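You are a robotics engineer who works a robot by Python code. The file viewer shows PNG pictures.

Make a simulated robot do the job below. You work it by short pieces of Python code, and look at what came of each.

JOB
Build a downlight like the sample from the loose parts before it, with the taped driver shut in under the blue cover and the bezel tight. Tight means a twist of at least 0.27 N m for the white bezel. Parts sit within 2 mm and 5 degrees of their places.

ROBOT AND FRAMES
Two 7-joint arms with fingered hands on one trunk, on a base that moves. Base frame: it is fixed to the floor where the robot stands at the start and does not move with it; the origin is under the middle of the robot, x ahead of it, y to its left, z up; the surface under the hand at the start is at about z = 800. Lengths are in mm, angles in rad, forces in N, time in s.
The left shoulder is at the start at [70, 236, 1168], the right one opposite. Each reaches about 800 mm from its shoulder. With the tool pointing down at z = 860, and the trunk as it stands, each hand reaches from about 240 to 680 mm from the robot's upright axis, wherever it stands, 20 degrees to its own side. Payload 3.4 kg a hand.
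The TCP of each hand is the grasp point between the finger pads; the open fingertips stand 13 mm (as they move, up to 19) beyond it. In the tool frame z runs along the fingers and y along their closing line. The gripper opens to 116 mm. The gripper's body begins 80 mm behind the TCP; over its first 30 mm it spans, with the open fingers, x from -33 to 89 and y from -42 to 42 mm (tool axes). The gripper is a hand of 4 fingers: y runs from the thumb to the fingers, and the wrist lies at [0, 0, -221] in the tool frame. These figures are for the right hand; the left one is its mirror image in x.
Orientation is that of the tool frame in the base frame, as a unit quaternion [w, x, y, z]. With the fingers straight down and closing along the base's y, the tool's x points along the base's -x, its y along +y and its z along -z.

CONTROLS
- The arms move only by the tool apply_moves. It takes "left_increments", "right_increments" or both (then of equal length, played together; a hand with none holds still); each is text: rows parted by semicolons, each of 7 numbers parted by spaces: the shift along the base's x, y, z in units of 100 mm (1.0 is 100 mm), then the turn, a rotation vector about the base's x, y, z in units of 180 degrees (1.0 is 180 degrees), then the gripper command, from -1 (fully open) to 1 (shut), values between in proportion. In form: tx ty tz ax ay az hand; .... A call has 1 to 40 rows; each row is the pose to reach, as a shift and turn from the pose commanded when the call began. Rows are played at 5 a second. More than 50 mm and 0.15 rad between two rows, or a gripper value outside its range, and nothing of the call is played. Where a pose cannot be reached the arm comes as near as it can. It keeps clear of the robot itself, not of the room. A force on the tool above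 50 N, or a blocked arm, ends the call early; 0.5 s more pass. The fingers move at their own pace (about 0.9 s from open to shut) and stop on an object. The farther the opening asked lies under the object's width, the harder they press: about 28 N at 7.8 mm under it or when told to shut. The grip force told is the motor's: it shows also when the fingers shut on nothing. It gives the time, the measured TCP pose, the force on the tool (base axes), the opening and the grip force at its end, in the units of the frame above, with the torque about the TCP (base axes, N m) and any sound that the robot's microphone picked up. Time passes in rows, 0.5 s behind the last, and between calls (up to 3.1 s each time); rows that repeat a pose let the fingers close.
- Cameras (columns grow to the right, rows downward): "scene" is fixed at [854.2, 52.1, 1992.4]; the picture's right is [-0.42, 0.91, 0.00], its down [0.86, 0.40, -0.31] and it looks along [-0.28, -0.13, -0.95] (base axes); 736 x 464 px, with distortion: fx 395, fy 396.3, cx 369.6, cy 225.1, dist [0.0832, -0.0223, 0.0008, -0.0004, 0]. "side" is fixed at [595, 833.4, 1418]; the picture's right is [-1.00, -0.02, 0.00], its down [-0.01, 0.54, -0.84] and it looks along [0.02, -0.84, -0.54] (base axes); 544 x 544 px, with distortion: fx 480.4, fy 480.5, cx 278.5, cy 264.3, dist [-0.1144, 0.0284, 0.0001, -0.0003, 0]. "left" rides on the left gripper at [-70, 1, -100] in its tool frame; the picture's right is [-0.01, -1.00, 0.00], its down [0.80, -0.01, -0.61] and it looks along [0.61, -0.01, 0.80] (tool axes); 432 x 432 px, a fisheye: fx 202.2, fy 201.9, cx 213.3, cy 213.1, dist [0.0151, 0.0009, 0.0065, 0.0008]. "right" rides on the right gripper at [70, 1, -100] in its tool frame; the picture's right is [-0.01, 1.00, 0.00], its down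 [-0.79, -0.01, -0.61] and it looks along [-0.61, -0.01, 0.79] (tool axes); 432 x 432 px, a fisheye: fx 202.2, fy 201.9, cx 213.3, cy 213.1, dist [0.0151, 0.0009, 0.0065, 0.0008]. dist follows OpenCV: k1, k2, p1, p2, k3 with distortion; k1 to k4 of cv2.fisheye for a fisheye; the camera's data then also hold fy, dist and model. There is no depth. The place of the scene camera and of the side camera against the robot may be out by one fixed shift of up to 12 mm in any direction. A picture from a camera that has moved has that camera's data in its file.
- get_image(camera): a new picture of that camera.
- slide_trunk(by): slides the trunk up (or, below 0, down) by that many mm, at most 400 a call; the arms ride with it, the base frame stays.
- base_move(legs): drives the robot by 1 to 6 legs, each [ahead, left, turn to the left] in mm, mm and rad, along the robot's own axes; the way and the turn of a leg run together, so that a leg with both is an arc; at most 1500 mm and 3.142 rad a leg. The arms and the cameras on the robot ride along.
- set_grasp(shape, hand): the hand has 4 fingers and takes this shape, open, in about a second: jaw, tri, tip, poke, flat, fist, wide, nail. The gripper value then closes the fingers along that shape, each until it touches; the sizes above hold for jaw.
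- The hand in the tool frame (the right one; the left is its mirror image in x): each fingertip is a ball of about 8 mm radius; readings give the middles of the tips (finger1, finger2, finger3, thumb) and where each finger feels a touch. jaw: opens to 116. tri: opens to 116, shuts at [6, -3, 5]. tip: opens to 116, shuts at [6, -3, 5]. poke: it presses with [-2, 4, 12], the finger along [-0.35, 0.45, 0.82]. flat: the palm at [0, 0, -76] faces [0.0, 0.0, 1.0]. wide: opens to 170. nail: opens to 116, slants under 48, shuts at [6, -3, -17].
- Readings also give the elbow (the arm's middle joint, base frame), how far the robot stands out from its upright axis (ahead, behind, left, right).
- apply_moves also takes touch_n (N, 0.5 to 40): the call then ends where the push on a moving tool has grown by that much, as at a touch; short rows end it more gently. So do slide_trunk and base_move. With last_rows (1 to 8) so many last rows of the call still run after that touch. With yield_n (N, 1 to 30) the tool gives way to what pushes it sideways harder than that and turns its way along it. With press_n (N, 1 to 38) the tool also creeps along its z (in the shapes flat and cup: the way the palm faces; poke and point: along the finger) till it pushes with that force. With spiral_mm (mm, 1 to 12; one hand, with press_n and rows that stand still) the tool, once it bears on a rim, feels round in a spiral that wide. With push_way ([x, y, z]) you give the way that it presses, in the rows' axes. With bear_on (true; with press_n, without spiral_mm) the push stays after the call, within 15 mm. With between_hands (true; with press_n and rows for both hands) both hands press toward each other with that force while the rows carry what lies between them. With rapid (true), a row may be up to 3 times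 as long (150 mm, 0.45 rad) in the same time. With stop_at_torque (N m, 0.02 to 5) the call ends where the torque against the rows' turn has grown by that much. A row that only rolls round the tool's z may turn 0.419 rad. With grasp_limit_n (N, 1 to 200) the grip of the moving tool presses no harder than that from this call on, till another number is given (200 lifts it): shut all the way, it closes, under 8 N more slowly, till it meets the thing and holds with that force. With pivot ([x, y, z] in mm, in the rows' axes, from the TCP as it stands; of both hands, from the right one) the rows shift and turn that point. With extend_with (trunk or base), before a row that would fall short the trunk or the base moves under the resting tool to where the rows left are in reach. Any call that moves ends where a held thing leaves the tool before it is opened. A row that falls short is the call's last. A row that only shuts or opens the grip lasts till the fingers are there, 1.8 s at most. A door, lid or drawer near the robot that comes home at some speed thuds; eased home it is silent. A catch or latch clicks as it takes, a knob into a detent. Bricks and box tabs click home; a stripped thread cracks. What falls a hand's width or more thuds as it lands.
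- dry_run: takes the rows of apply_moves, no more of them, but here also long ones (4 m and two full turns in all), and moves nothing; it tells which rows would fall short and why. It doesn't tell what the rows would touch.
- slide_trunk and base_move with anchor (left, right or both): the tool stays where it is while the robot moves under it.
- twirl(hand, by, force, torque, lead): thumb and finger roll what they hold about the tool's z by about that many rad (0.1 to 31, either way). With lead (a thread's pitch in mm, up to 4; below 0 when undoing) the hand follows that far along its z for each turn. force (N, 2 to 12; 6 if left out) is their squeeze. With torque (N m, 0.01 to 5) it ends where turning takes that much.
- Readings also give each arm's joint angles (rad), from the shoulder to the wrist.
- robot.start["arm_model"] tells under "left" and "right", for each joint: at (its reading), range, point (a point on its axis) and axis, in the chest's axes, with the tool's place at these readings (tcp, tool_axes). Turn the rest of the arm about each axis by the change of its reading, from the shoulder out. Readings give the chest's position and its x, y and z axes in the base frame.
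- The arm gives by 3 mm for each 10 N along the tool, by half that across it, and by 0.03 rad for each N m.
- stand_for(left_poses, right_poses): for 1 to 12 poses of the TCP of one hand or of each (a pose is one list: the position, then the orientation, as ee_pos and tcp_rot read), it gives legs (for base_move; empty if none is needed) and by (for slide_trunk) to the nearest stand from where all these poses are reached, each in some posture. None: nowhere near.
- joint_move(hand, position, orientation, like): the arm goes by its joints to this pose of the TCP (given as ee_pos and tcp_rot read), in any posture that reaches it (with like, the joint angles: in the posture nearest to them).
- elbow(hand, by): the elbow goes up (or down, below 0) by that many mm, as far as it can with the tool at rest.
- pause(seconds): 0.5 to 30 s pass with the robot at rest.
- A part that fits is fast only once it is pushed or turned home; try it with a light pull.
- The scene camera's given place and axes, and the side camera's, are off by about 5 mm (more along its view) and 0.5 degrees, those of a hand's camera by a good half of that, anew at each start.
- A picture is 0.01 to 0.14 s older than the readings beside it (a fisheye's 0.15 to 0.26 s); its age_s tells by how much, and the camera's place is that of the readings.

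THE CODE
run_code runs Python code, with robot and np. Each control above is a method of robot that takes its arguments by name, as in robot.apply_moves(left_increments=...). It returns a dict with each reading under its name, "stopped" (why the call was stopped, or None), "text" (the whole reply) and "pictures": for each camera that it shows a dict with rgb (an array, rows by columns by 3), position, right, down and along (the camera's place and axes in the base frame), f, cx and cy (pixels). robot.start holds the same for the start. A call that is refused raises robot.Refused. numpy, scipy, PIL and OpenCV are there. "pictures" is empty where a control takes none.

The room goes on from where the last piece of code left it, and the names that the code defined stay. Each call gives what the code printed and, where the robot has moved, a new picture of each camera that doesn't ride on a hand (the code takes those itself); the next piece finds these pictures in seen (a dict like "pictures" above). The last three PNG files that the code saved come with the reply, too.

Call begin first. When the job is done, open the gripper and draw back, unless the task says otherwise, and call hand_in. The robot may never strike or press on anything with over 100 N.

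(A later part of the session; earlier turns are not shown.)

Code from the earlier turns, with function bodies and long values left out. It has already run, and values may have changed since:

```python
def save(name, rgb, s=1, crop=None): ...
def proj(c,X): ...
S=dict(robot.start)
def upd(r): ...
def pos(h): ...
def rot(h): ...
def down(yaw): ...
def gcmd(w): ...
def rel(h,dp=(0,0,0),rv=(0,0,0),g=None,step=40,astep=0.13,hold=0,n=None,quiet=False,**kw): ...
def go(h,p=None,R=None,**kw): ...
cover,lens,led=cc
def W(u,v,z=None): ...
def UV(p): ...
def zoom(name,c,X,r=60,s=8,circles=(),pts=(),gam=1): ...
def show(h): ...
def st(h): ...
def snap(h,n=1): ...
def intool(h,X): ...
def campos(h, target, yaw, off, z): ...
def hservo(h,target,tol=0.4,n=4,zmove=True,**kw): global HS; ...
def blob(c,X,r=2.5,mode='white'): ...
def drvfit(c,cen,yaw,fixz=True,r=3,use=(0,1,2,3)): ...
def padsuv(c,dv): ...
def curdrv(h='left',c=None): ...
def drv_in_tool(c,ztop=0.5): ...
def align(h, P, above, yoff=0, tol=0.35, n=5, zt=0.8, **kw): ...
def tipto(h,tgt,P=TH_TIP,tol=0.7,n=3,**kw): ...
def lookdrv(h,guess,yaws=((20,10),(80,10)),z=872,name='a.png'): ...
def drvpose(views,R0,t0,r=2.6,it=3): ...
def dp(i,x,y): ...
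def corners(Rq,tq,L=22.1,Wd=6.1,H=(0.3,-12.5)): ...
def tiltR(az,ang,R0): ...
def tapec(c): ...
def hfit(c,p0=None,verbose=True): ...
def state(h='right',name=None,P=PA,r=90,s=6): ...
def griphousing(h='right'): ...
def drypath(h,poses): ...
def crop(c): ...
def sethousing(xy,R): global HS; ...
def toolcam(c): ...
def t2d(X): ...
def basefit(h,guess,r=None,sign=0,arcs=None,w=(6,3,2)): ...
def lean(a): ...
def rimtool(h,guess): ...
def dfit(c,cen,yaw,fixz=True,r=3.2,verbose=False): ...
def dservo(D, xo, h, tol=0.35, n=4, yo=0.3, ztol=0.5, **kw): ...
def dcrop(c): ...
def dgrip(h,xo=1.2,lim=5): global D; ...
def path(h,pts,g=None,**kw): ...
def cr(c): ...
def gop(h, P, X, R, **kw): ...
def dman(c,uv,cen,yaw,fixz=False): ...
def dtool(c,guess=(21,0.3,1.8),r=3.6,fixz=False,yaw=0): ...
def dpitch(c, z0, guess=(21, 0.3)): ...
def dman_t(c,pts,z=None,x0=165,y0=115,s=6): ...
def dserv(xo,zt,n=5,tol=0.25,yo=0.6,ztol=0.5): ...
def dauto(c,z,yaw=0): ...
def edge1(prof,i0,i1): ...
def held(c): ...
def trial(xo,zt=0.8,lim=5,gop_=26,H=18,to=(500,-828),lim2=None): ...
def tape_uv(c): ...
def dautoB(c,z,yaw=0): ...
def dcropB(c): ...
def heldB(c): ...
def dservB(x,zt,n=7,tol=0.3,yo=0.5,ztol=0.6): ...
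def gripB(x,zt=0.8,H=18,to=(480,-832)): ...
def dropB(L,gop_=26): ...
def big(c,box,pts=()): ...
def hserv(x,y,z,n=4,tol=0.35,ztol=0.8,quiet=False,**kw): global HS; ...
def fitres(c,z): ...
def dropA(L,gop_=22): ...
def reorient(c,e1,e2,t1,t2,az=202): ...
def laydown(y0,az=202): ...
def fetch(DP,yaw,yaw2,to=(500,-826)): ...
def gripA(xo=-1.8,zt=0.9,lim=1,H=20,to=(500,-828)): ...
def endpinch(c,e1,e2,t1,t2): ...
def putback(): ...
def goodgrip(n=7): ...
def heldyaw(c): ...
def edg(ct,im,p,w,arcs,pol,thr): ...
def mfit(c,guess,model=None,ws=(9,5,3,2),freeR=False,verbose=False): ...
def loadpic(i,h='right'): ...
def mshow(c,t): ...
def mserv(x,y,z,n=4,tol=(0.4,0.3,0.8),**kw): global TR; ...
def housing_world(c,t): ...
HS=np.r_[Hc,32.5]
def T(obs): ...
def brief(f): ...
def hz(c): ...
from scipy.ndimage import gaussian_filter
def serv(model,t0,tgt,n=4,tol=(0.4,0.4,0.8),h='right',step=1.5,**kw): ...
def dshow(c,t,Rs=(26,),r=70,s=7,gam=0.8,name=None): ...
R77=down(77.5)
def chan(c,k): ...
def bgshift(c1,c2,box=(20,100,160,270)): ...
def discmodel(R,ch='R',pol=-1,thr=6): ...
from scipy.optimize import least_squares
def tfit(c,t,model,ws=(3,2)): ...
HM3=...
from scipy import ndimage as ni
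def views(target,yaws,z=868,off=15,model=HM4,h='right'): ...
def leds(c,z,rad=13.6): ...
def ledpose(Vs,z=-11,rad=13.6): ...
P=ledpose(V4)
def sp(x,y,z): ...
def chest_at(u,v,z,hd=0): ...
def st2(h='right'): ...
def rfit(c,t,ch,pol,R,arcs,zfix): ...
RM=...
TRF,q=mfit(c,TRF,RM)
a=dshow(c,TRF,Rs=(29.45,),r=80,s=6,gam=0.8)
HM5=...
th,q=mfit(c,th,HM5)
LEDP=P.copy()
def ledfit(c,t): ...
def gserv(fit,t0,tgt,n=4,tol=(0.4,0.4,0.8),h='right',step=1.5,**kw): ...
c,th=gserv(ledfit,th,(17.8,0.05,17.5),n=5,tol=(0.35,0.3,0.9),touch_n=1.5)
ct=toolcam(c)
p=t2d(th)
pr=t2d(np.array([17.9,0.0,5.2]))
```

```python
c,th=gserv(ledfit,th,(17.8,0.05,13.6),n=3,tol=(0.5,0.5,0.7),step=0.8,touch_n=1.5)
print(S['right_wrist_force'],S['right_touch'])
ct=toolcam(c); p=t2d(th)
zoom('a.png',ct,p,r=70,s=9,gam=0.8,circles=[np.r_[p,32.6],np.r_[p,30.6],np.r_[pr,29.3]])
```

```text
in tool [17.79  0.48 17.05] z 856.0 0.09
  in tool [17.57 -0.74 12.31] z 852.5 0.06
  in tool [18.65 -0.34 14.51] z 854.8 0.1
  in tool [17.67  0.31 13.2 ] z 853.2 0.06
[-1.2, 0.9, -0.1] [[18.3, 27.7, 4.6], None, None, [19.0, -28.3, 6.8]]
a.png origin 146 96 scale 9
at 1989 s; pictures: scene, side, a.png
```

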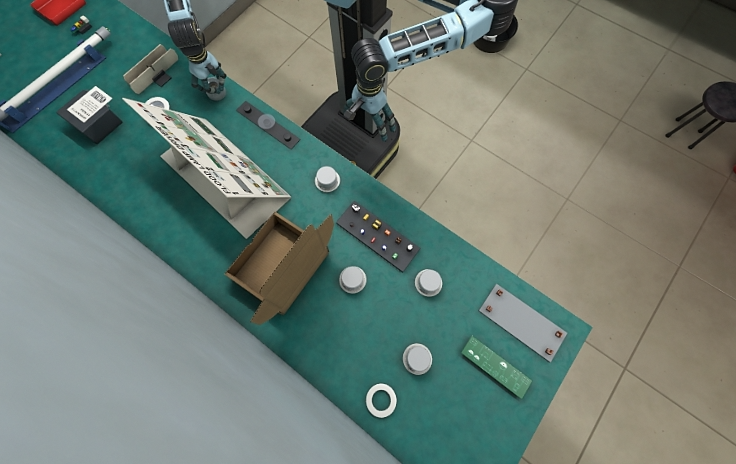

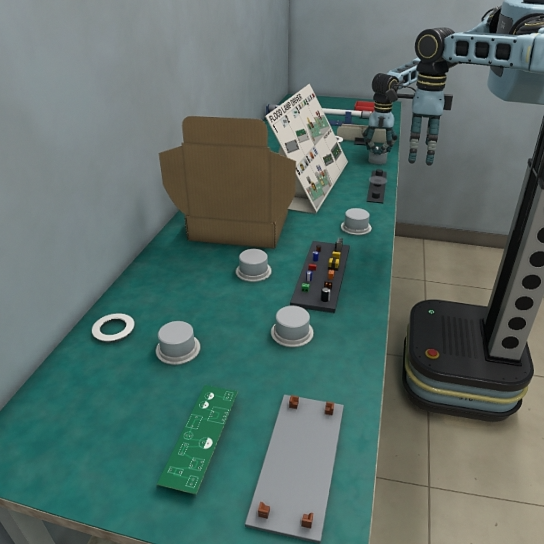

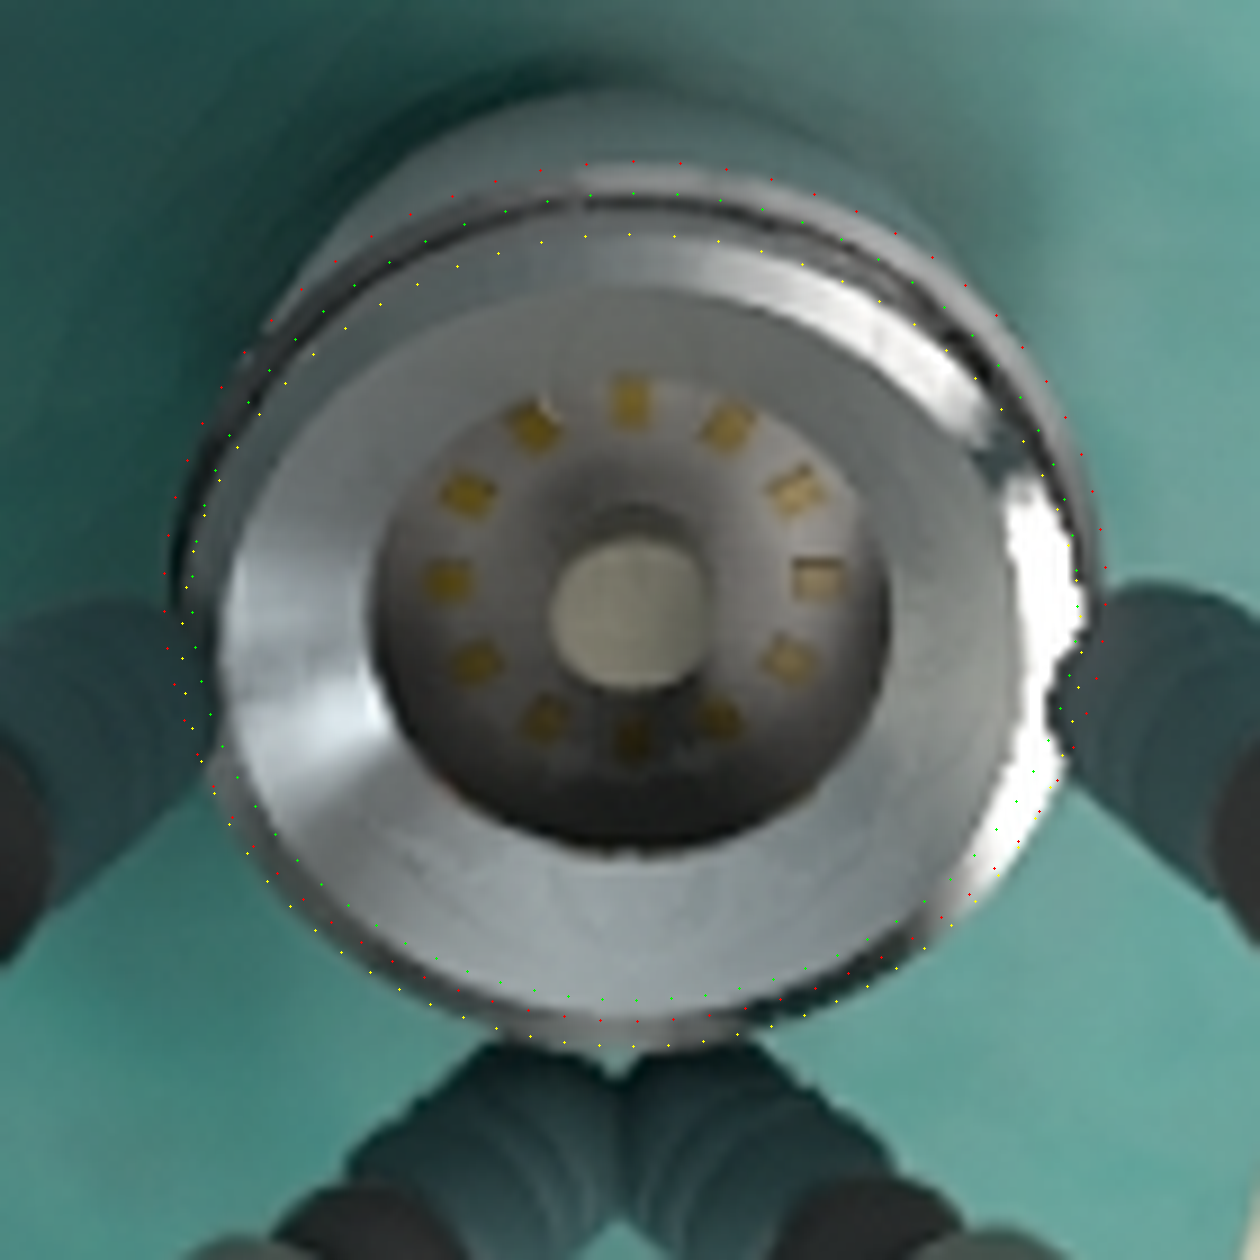

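```python
r=rel('right',g=gcmd(68),hold=5)
c2=snap('right',3); th2,q=ledfit(c2,th); print(th2,q)
save('b.png',mshow(c2,th2))
rel('right',dp=(0,0,16),g=gcmd(95),step=6)
V5=views(HS,(77,-3,90,167,250)); V5=[V5[i] for i in (0,1,3,4)]
P2=ledpose(V5)
ims=[zoom(None,c,np.array([0,0,-6.]),r=52,s=8,gam=0.8,circles=[np.array([0,0,-1.7,26.2]),np.array([0,0,-11,17.9])]) for c in V5]
save('a.png',np.vstack([np.hstack(ims[:2]),np.hstack(ims[2:])]))
```

```text
right pos [ 271.7 -788.   853.2] ypr [77.5  -0.04  0.32] F [-0.7, -0.4, -0.1] T [-0.03, 0.0, -0.02] w 67.9 gf 0.0 stop None
[17.64  0.54 13.02] 0.05
None origin 136 86 scale 6
right pos [ 272.6 -786.8  868.7] ypr [77.34 -0.04  0.32] F [-0.5, -0.1, -0.2] T [0.0, 0.0, -0.04] w 93.9 gf 0.0 stop None
77 rim [ 266.82 -804.6   840.53] [(0.0, 0.09, 92)]
-3 rim [ 267.83 -805.91  840.55] [(-0.0, 0.08, 92)]
90 rim [ 266.62 -806.11  839.89] [(0.0, 0.09, 92)]
167 rim [ 265.38 -806.37  839.87] [(0.0, 0.14, 92)]
250 rim [ 265.85 -807.57  841.49] [(-0.0, 0.08, 92)]
[12, 12, 12, 12]
n 12 centre [0.19 0.43] ring r 13.63 z -11.14 tilt deg [-0.41  0.08]
None origin 162 108 scale 8
None origin 164 106 scale 8
None origin 163 106 scale 8
None origin 162 106 scale 8
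at 2005 s; pictures: scene, side, b.png, a.png
```

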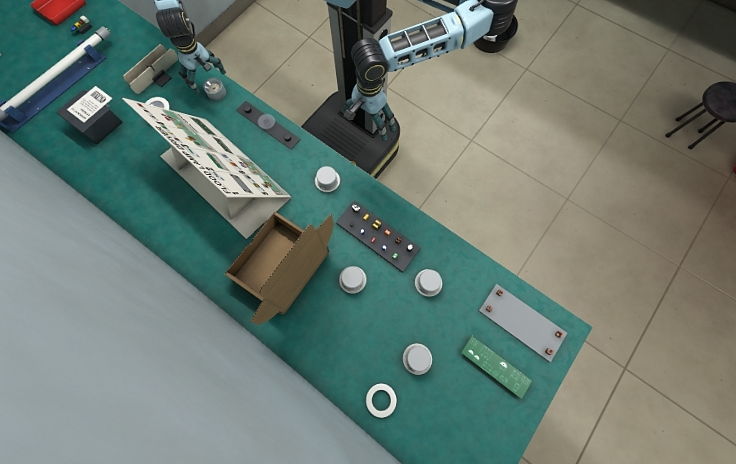

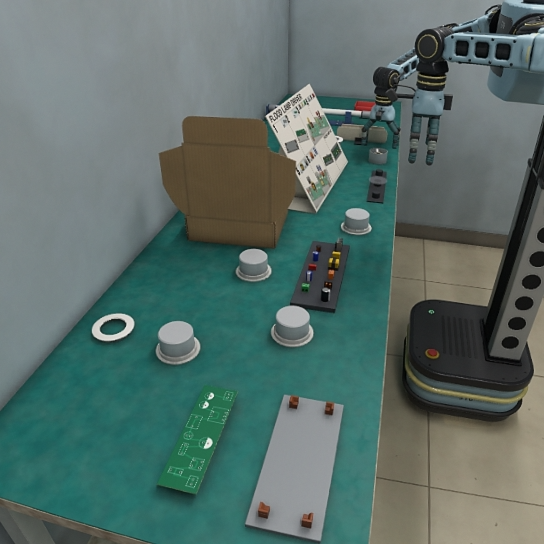

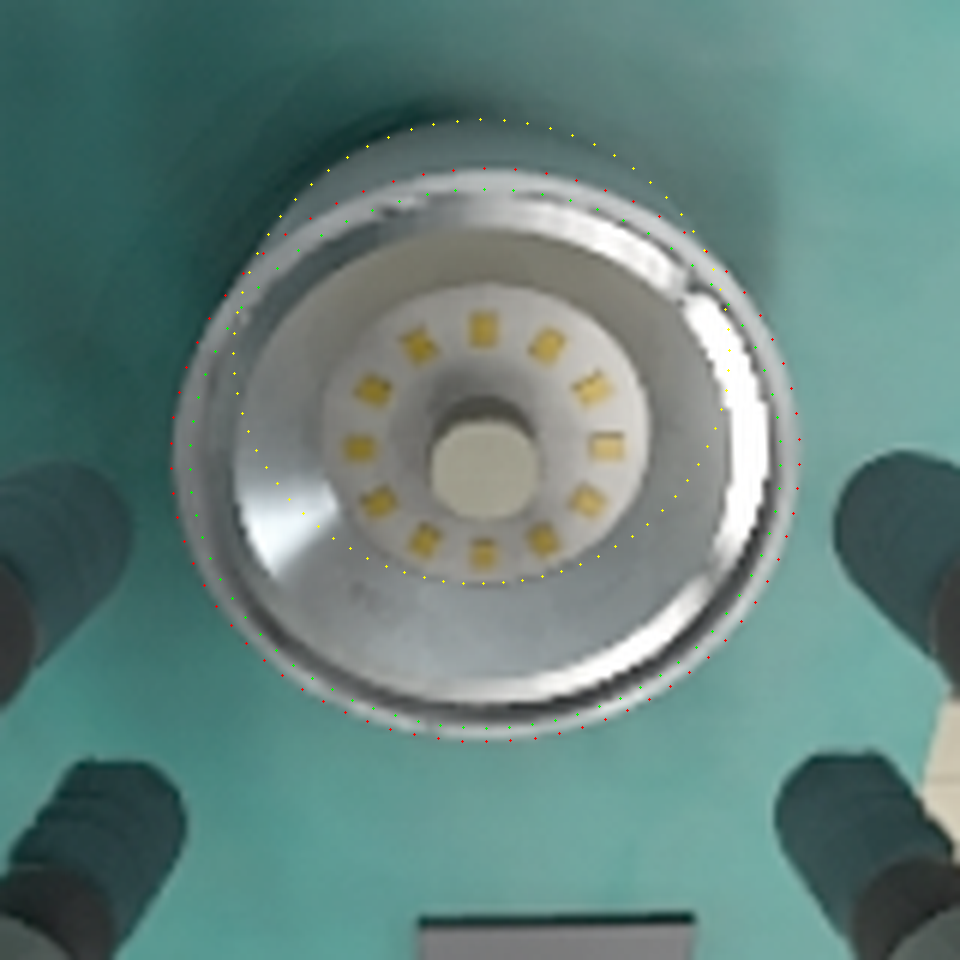

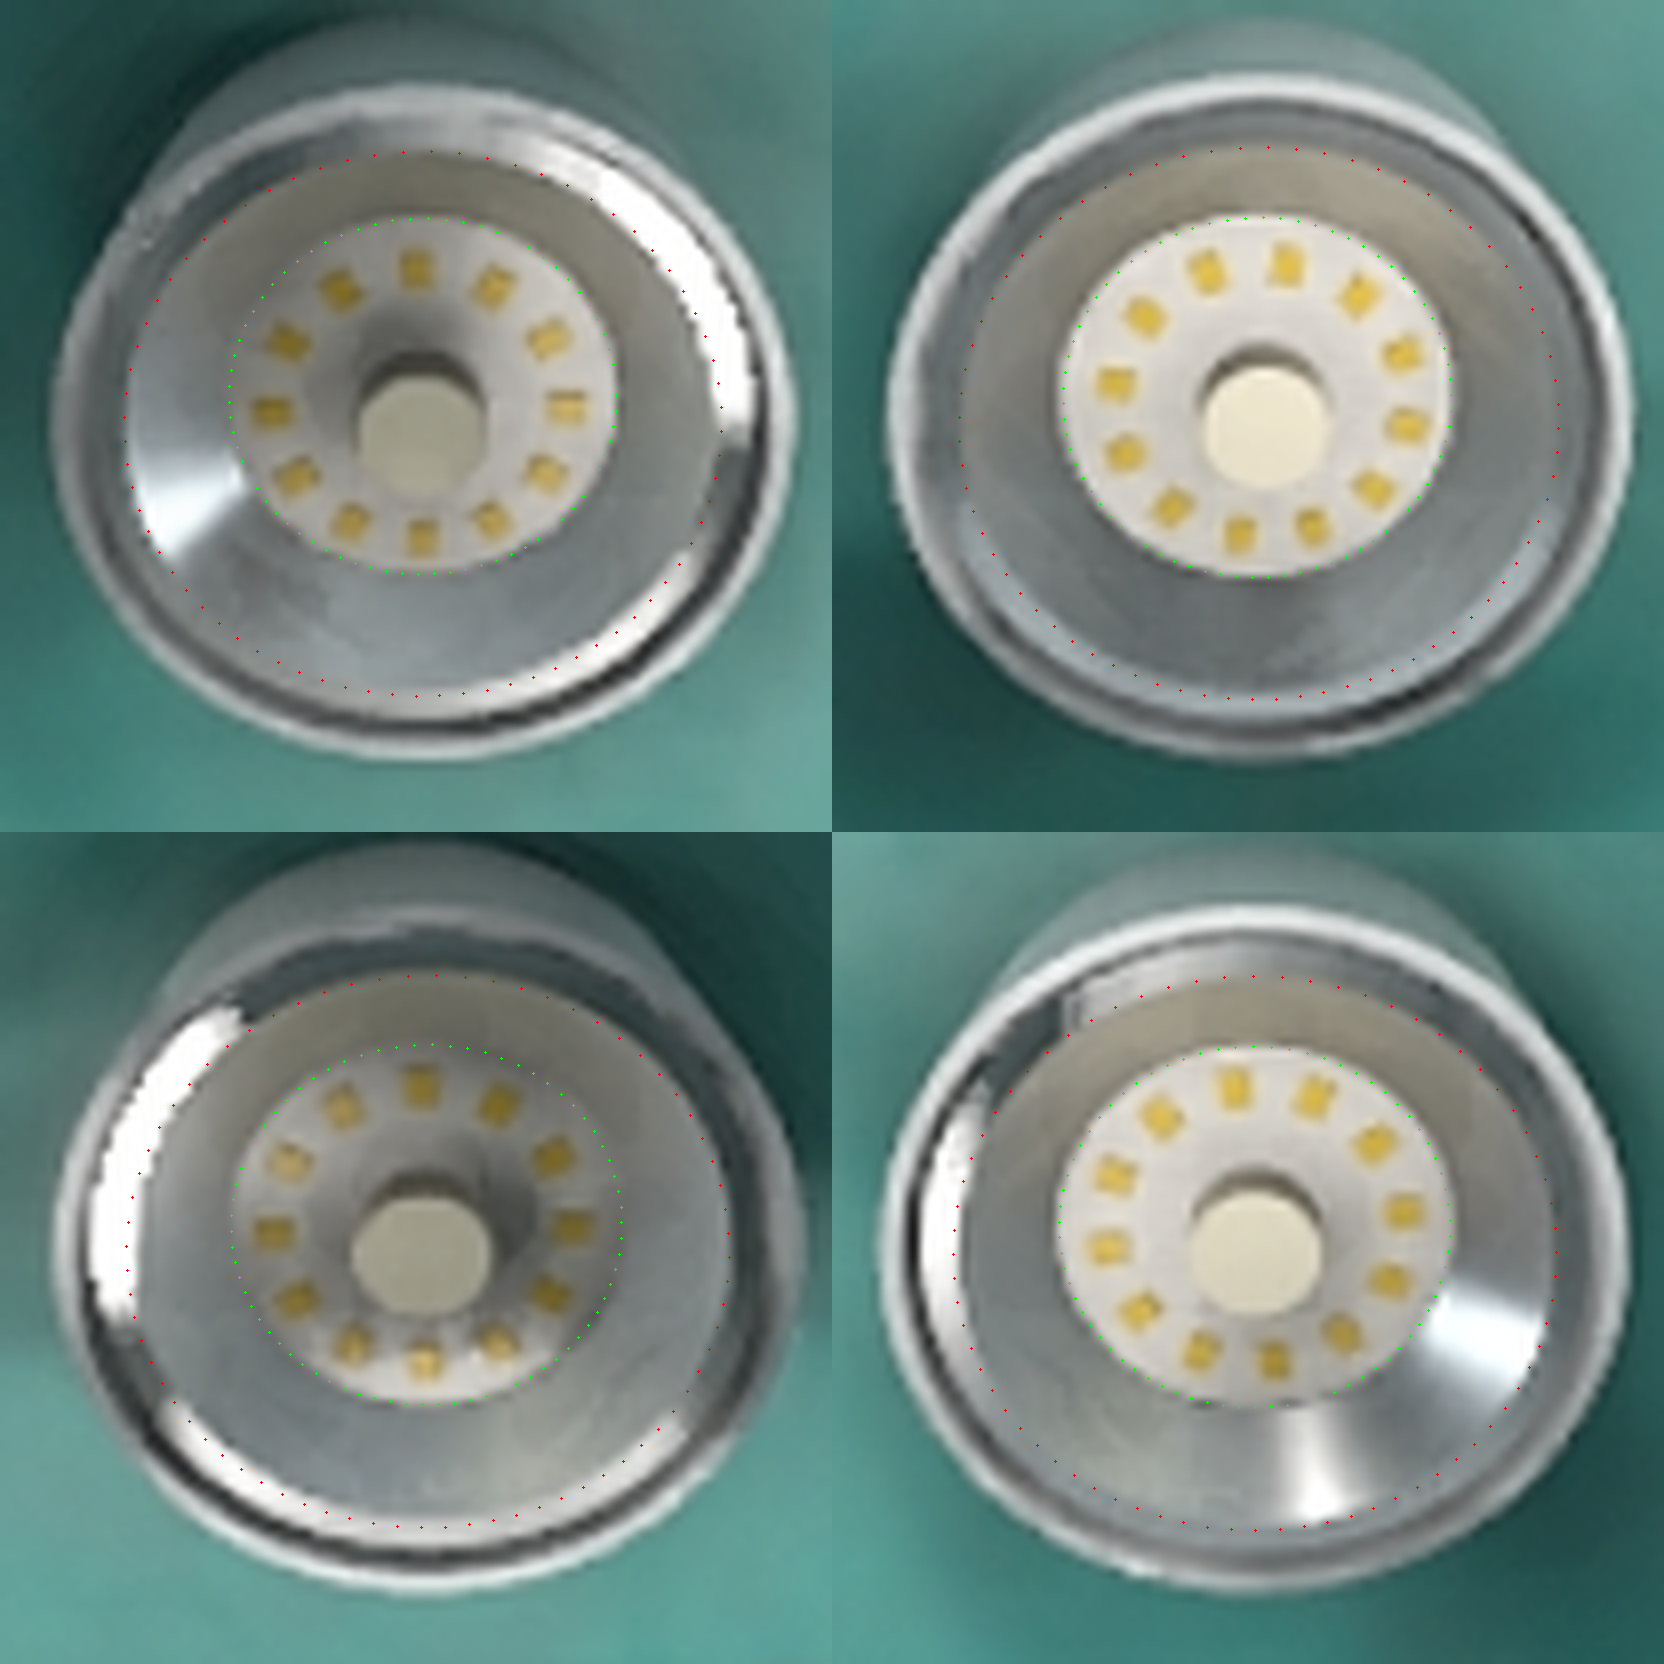

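```python
rel('right',dp=(0,0,20),g=gcmd(80))
go('right',W(430,-620,890),down(167),step=25,astep=0.14)
NV=[]
for yw,off in ((167,10),(77,10)):
    go('right',campos('right',lens,yw,off,855),down(yw),g=gcmd(80),step=25,astep=0.14,hold=3)
    NV.append(snap('right',4))
ims=[zoom(None,c,np.array(lens[:3]),r=60,s=8,gam=0.9) for c in NV]
save('a.png',np.hstack(ims)); st('right')
```

```text
right pos [ 262.7 -821.8  887.8] ypr [-109.79    0.32    0.06] F [0.9, 0.1, 0.2] T [0.0, -0.02, 0.0] w 79.7 gf 0.0 stop None
right pos [ 289.8 -694.6  890.6] ypr [166.67  -0.37   0.19] F [0.5, -0.6, 0.4] T [-0.03, -0.01, 0.01] w 80.0 gf 0.0 stop None
right pos [ 291.2 -583.2  855. ] ypr [167.14   0.25  -0.2 ] F [0.3, 0.1, -0.4] T [0.0, -0.02, -0.01] w 80.0 gf 0.0 stop None
right pos [ 307.5 -572.5  854.1] ypr [77.09 -0.02  0.16] F [-0.3, 0.1, -0.3] T [0.04, 0.02, 0.01] w 80.0 gf 0.1 stop None
None origin 152 103 scale 8
None origin 158 103 scale 8
   elbow [ 280.02 -766.63] 1092.2 {'lid': 466, 'sheet': 229} [0.768, 0.195, -1.274, 1.499, -2.356, 1.587, 1.169] chest z 1281.5
at 2014 s; pictures: scene, side, a.png
```

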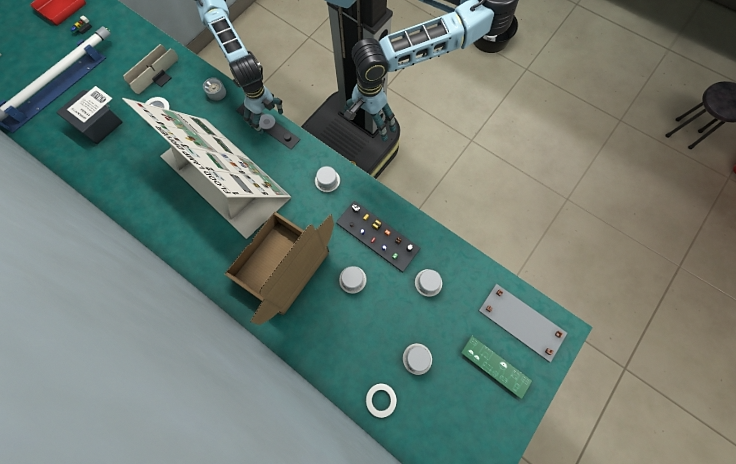

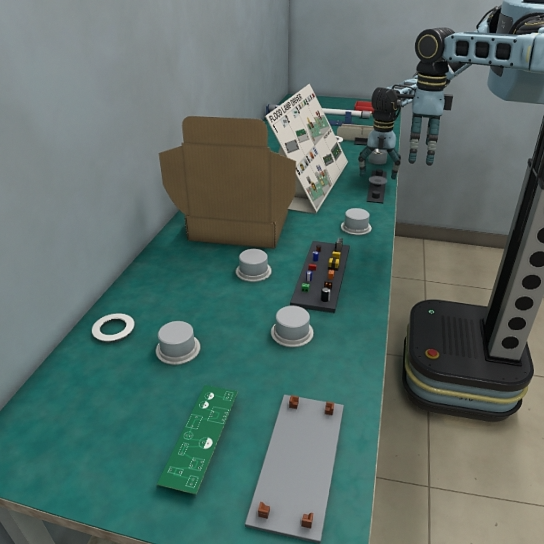

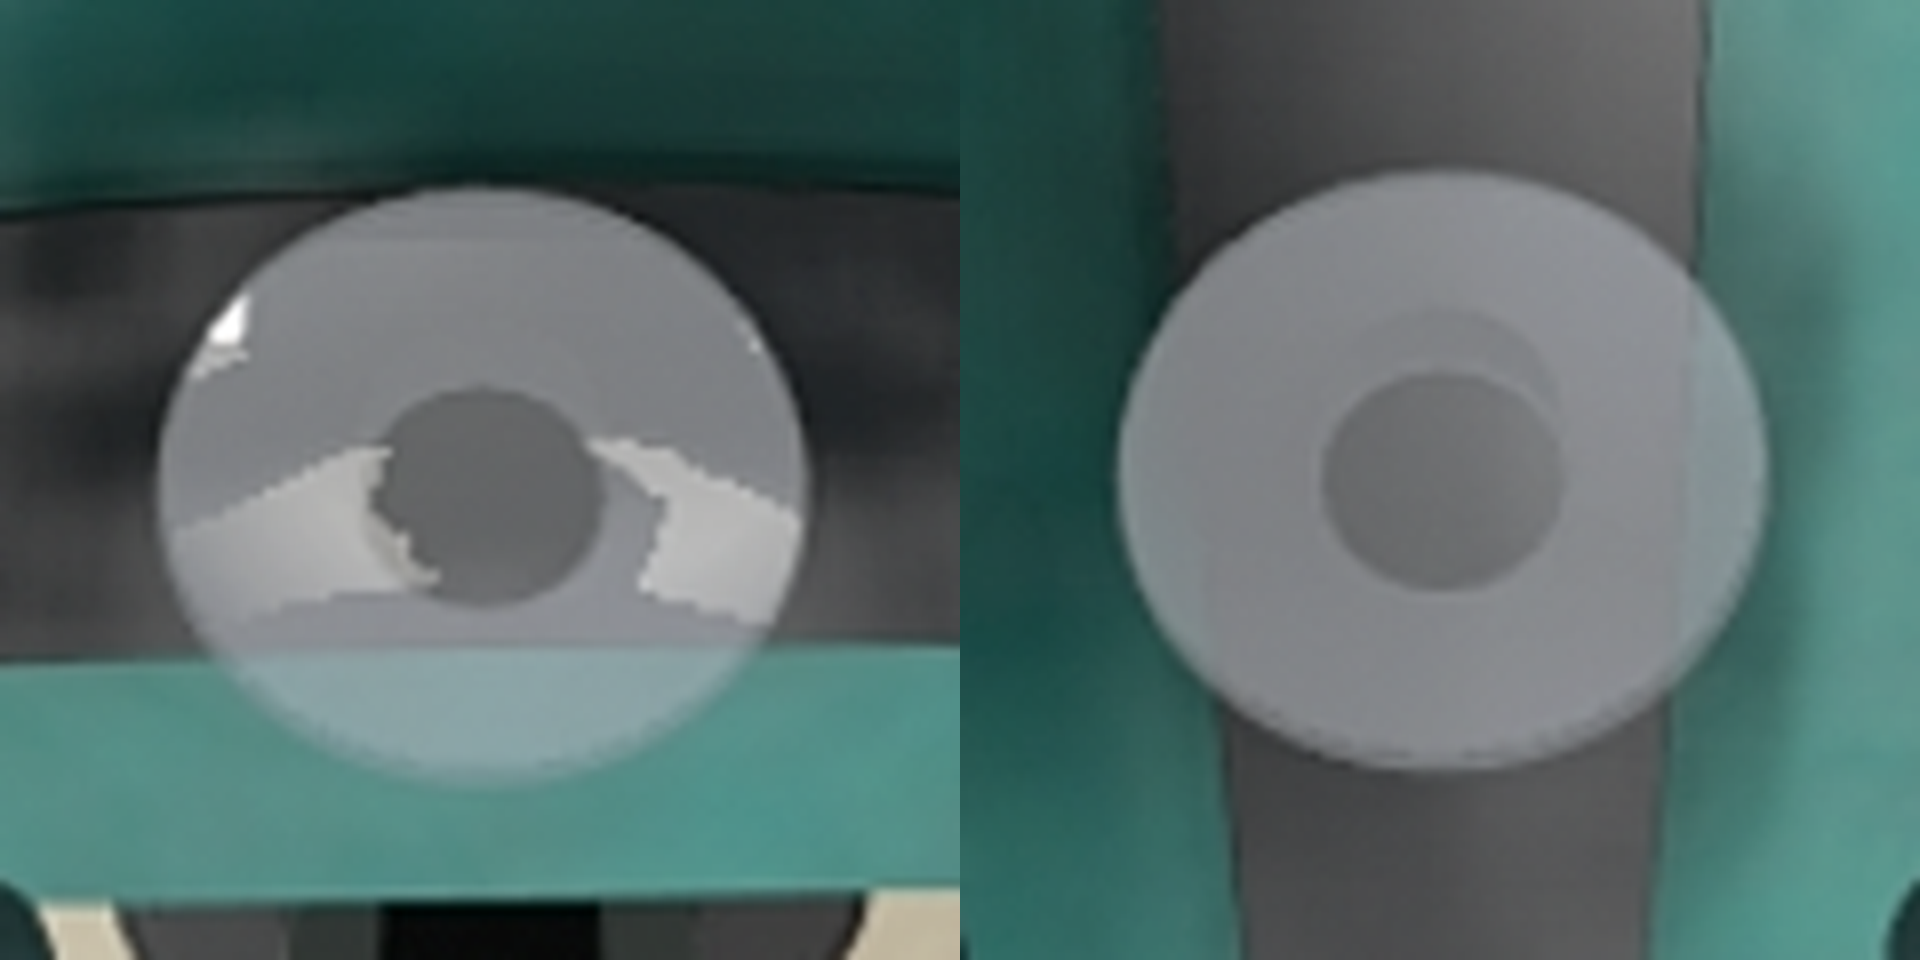

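```python
NM=[{'dz':0,'R':29.3,'arcs':[(112,248)],'ch':'R','pol':-1,'thr':5},{'dz':0,'R':29.3,'arcs':[(-45,45)],'ch':'R','pol':-1,'thr':5}]
for c in NV:
    t,q=mfit(c,c['tR'].inv().apply(np.array(lens[:3])-c['tp']),NM); print(t,q,c['tp']+c['tR'].apply(t))
rel('right',g=gcmd(72),hold=1,quiet=True)
c,t=serv(NM,t,(17.9,0.6,18),n=2,tol=(0.8,0.8,1.5))
c,t=serv(NM,t,(17.9,0.6,4.0),n=5,tol=(0.45,0.45,0.55),touch_n=2)
print(pos('right')+rot('right').apply(t))
rel('right',g=gcmd(63),hold=2,quiet=True)
r=rel('right',g=1,hold=9,grasp_limit_n=3)
print(S['right_touch'],S['right_fingertips'])
c=snap('right',3); t,q=mfit(c,t,NM); print(t,q); a=dshow(c,t,Rs=(29.3,),r=80,s=6,gam=1)
r=rel('right',dp=(0,0,6),step=1.5,hold=2)
print(S['right_touch'],S['right_fingertips'])
c=snap('right',3); t,q=mfit(c,t,NM); print(t,q,tfit(c,t,NM))
save('a.png',np.hstack([a,dshow(c,t,Rs=(29.3,),r=80,s=6,gam=1)]))
```

```text
[ 9.64 -2.64 30.73] [(0.0, 0.14, 54), (0.04, 0.14, 36)] [ 301.05 -582.88  824.22]
[10.91  1.67 31.28] [(0.0, 0.1, 54), (0.02, 0.11, 36)] [ 303.44 -582.67  822.79]
  in tool [10.69  1.16 30.65] z 854.0 [(0.0, 0.13, 54), (0.09, 0.09, 36)]
  in tool [17.88  0.79 18.88] z 842.8 [(0.0, 0.12, 54), (0.08, 0.12, 36)]
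  in tool [17.89  0.79 18.88] z 842.8 [(0.0, 0.12, 54), (0.08, 0.09, 36)]
  in tool [18.18  2.12  4.27] z 828.1 [(-0.0, 0.11, 54), (0.02, 0.14, 36)]
  in tool [17.76  1.31  3.46] z 827.1 [(0.0, 0.16, 54), (0.07, 0.08, 36)]
  in tool [18.   -0.25  2.65] z 826.8 [(0.0, 0.14, 54), (0.07, 0.14, 36)]
  in tool [18.37 -0.12  5.41] z 829.2 [(-0.0, 0.11, 54), (0.0, 0.08, 36)]
  in tool [17.93  0.6   3.91] z 827.6 [(0.0, 0.11, 54), (0.0, 0.08, 36)]
[ 302.64 -583.93  823.62]
right pos [ 307.2 -566.6  827.6] ypr [77.09 -0.02  0.16] F [-0.9, -0.2, -1.0] T [0.03, -0.03, 0.02] w 35.4 gf 2.6 stop None
[[19.4, 29.7, 4.8], None, None, [18.6, -28.1, 4.1]] [[18.9, 36.4, 5.3], [-18.4, 5.7, 3.9], [-18.3, -6.8, 3.9], [18.8, -34.5, 4.3]]
[17.82  0.49  3.76] [(-0.0, 0.16, 54), (0.0, 0.08, 36)]
None origin 136 92 scale 6
right pos [ 307.5 -566.9  834.1] ypr [77.09 -0.02  0.16] F [-0.7, -0.2, -0.8] T [0.0, 0.01, -0.04] w 35.2 gf 3.1 stop None
[[18.9, 30.0, 5.3], None, None, [18.3, -28.4, 3.9]] [[18.9, 36.4, 5.3], [-18.4, 5.7, 3.9], [-18.3, -6.8, 3.9], [18.8, -34.5, 4.3]]
[17.8   0.65  3.27] [(-0.0, 0.16, 54), (0.0, 0.08, 36)] (array([17.38,  0.74,  4.92]), array([-0.4, -2.5]), np.float64(0.06))
None origin 136 93 scale 6
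at 2026 s; pictures: scene, side, a.png
```

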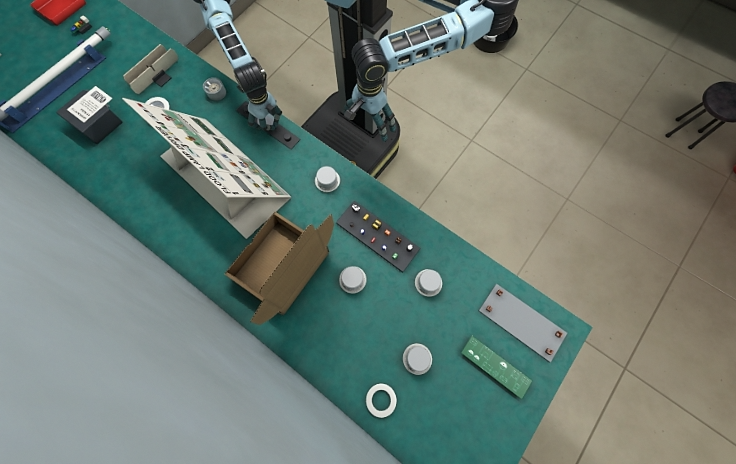

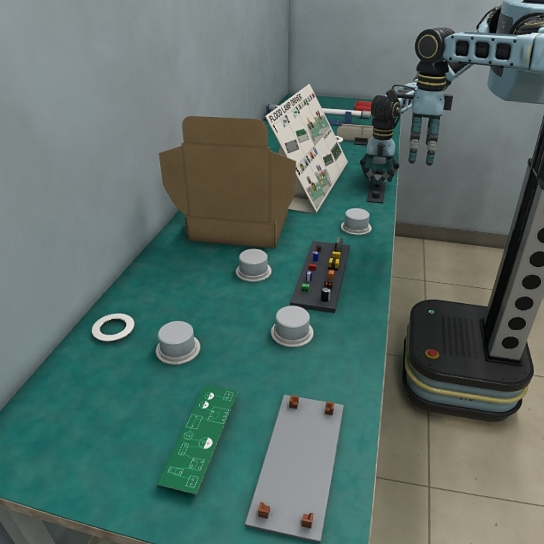

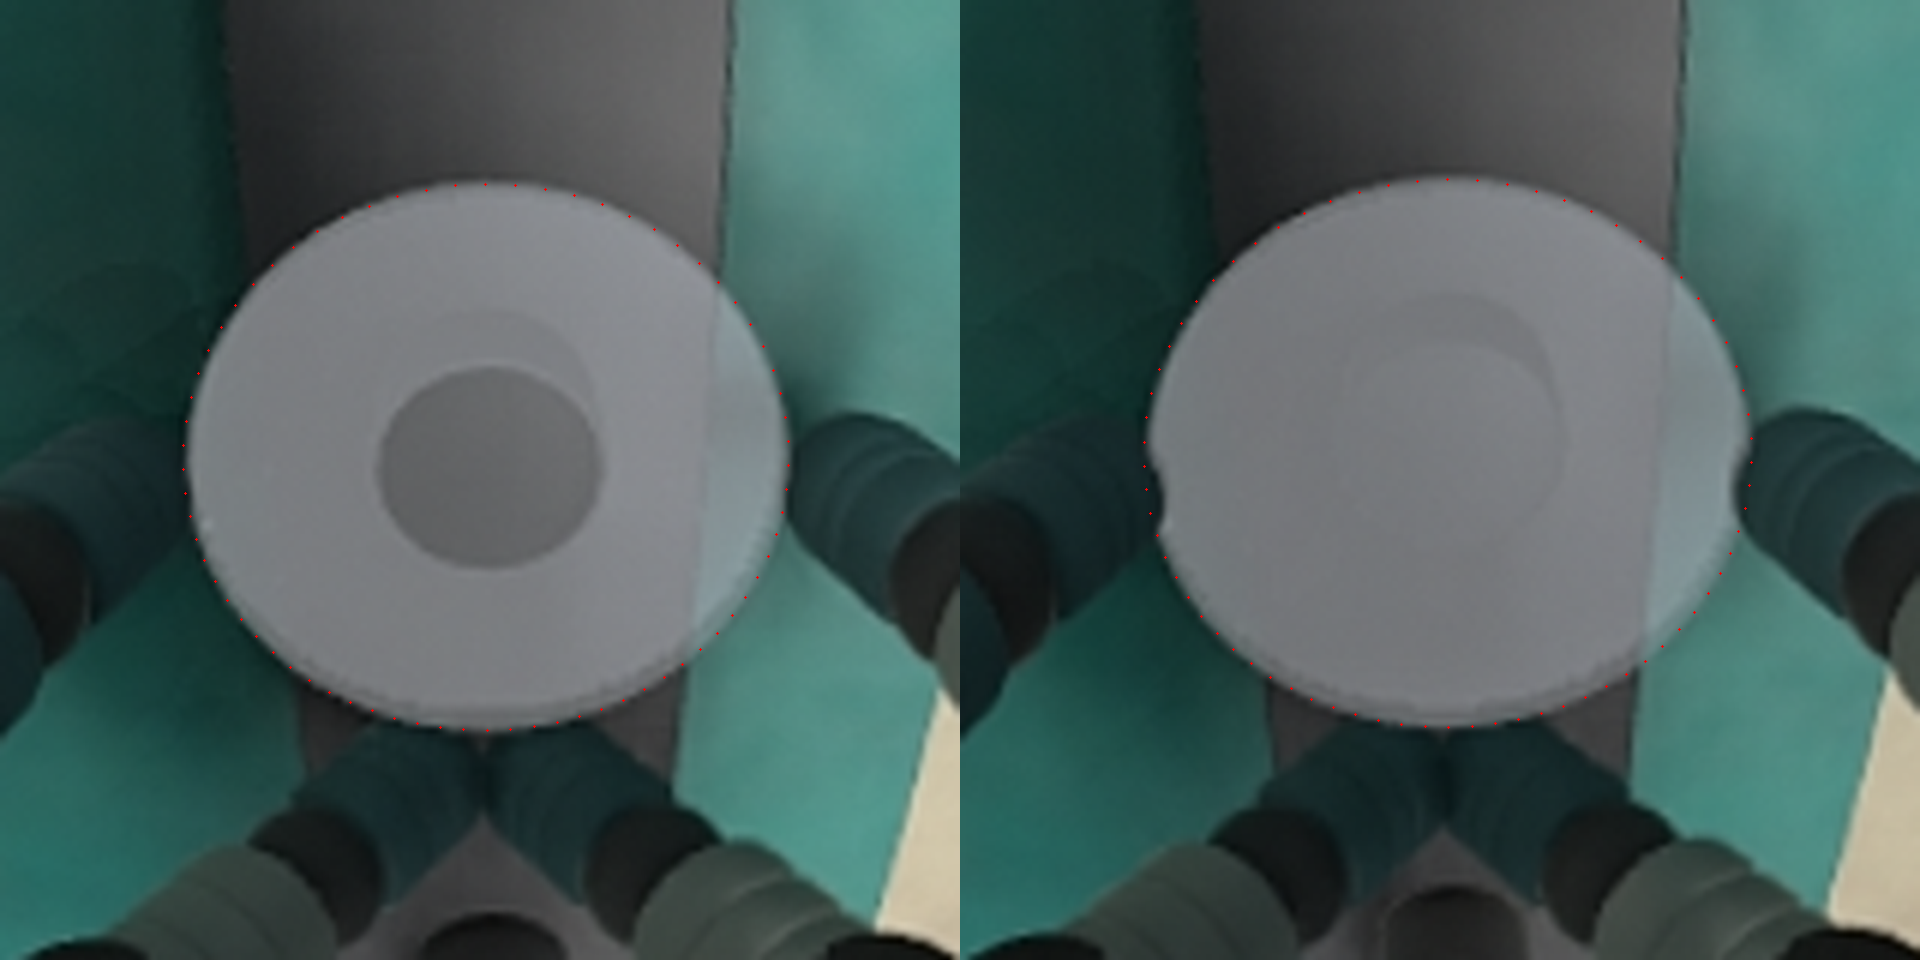

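```python
tn=t.copy()
rel('right',dp=(0,0,34),step=8)
go('right',np.r_[(HS[:3]-R77.apply([17.5,0.65,0]))[:2],866],R77,step=15,hold=2)
go('right',np.r_[pos('right')[:2],860],R77,step=3,hold=2,touch_n=2)
c=snap('right',4); g0=intool('right',HS[:3])
HM6=[{'dz':0,'R':32.68,'arcs':[(106,135),(225,254)],'ch':'C','pol':1,'thr':4},{'dz':-38.5,'R':32.67,'arcs':[(140,220)],'ch':'C','pol':1,'thr':4},{'dz':0,'R':32.55,'arcs':[(140,220)],'ch':'L','pol':-1,'thr':6}]
th,q=mfit(c,g0,HM6); print(g0,th,q); print(ledfit(c,th))
save('a.png',mshow(c,th))
```

```text
right pos [ 305.6 -565.9  867.8] ypr [77.09 -0.11  0.23] F [-0.4, -0.1, -0.2] T [0.0, 0.02, -0.01] w 35.2 gf 3.1 stop None
right pos [ 273.4 -787.9  865.5] ypr [77.34  0.04 -0.32] F [-0.3, 0.6, 0.2] T [-0.01, -0.01, -0.01] w 35.2 gf 3.2 stop None
right pos [ 272.9 -789.1  860.8] ypr [77.5  -0.07 -0.09] F [-0.3, 0.7, -0.7] T [-0.01, -0.02, -0.02] w 35.2 gf 3.6 stop None
[18.24  2.03 21.02] [17.07  2.49 20.9 ] [(-0.0, 0.07, 22), (0.01, 0.16, 21), (0.01, 0.07, 31)]
(array([17.4 ,  2.51, 20.59]), np.float64(0.06))
None origin 139 82 scale 6
at 2032 s; pictures: scene, side, a.png
```

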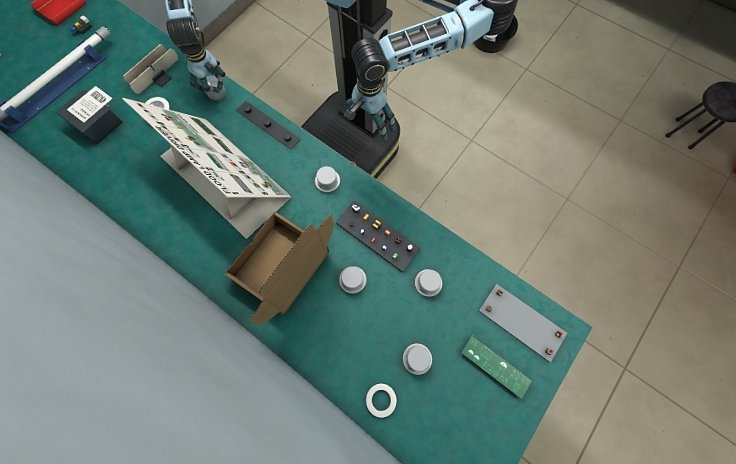

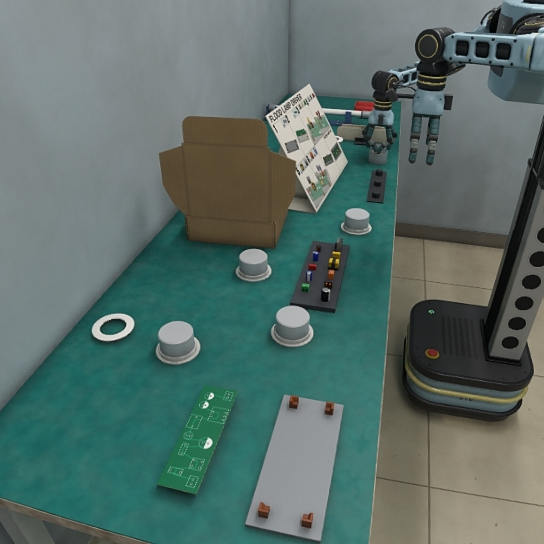

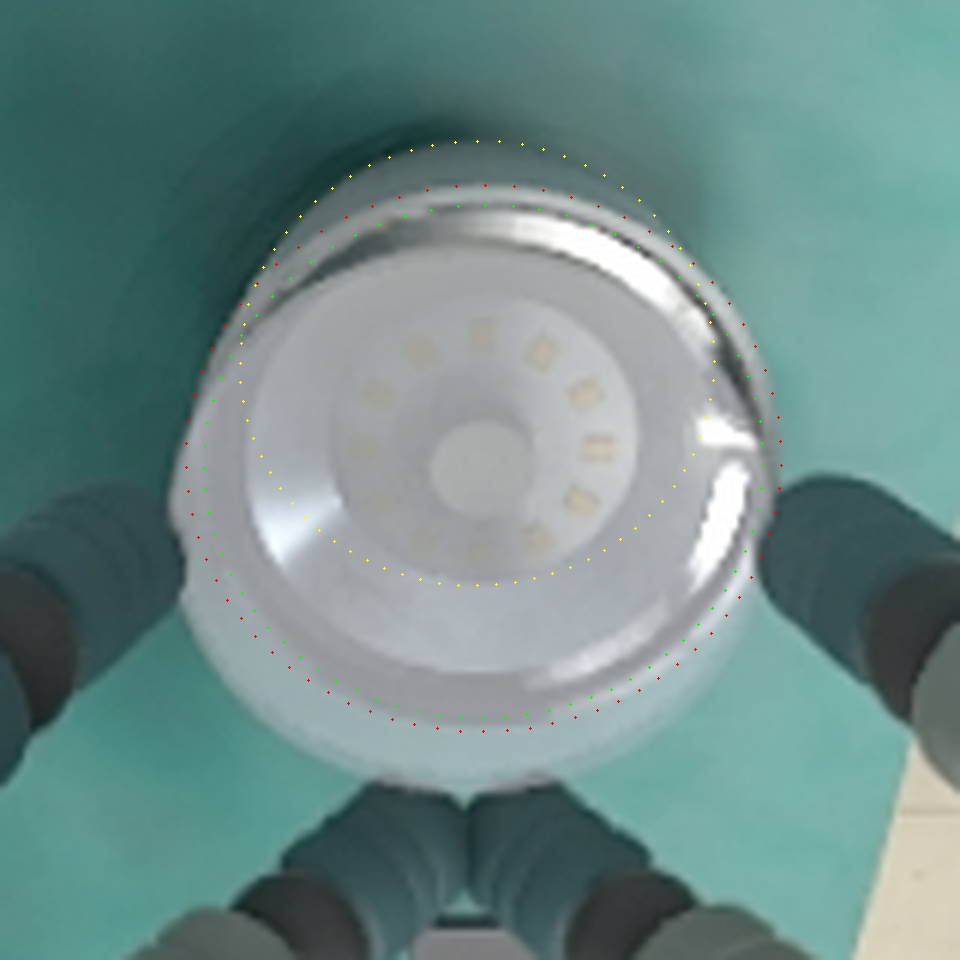

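```python
c,th=gserv(ledfit,[17.4,2.5,20.6],(17.55,0.75,14.0),n=7,tol=(0.35,0.3,0.9),step=1.0,touch_n=1.5)
print(mfit(c,th,HM6),S['right_touch'])
a=mshow(c,th)
if abs(th[0]-17.55)<0.5 and abs(th[1]-0.75)<0.45:
    r=rel('right',g=gcmd(67),hold=5)
    c2=snap('right',3); th2,q=ledfit(c2,th); print(th2,q)
    save('a.png',np.hstack([a,mshow(c2,th2)]))
else: save('a.png',a)
```

```text
in tool [17.37  2.53 20.65] z 860.8 0.06
  in tool [15.29  0.38 12.84] z 852.9 0.08
  in tool [17.75  1.91 13.52] z 854.2 0.07
  in tool [18.47  0.01 14.43] z 855.5 0.05
  in tool [17.61  0.75 13.44] z 854.0 0.03
(array([17.2 ,  0.69, 14.06]), [(0.0, 0.06, 22), (0.08, 0.15, 20), (0.01, 0.07, 31)]) [[18.1, 29.8, 4.6], None, None, [17.5, -27.5, 3.8]]
None origin 136 86 scale 6
right pos [ 271.8 -788.   854. ] ypr [77.5  -0.07 -0.09] F [0.9, 0.8, -0.4] T [-0.02, -0.02, -0.01] w 66.5 gf 0.0 stop None
[17.31  0.88 13.76] 0.07
None origin 137 86 scale 6
at 2040 s; pictures: scene, side, a.png
```

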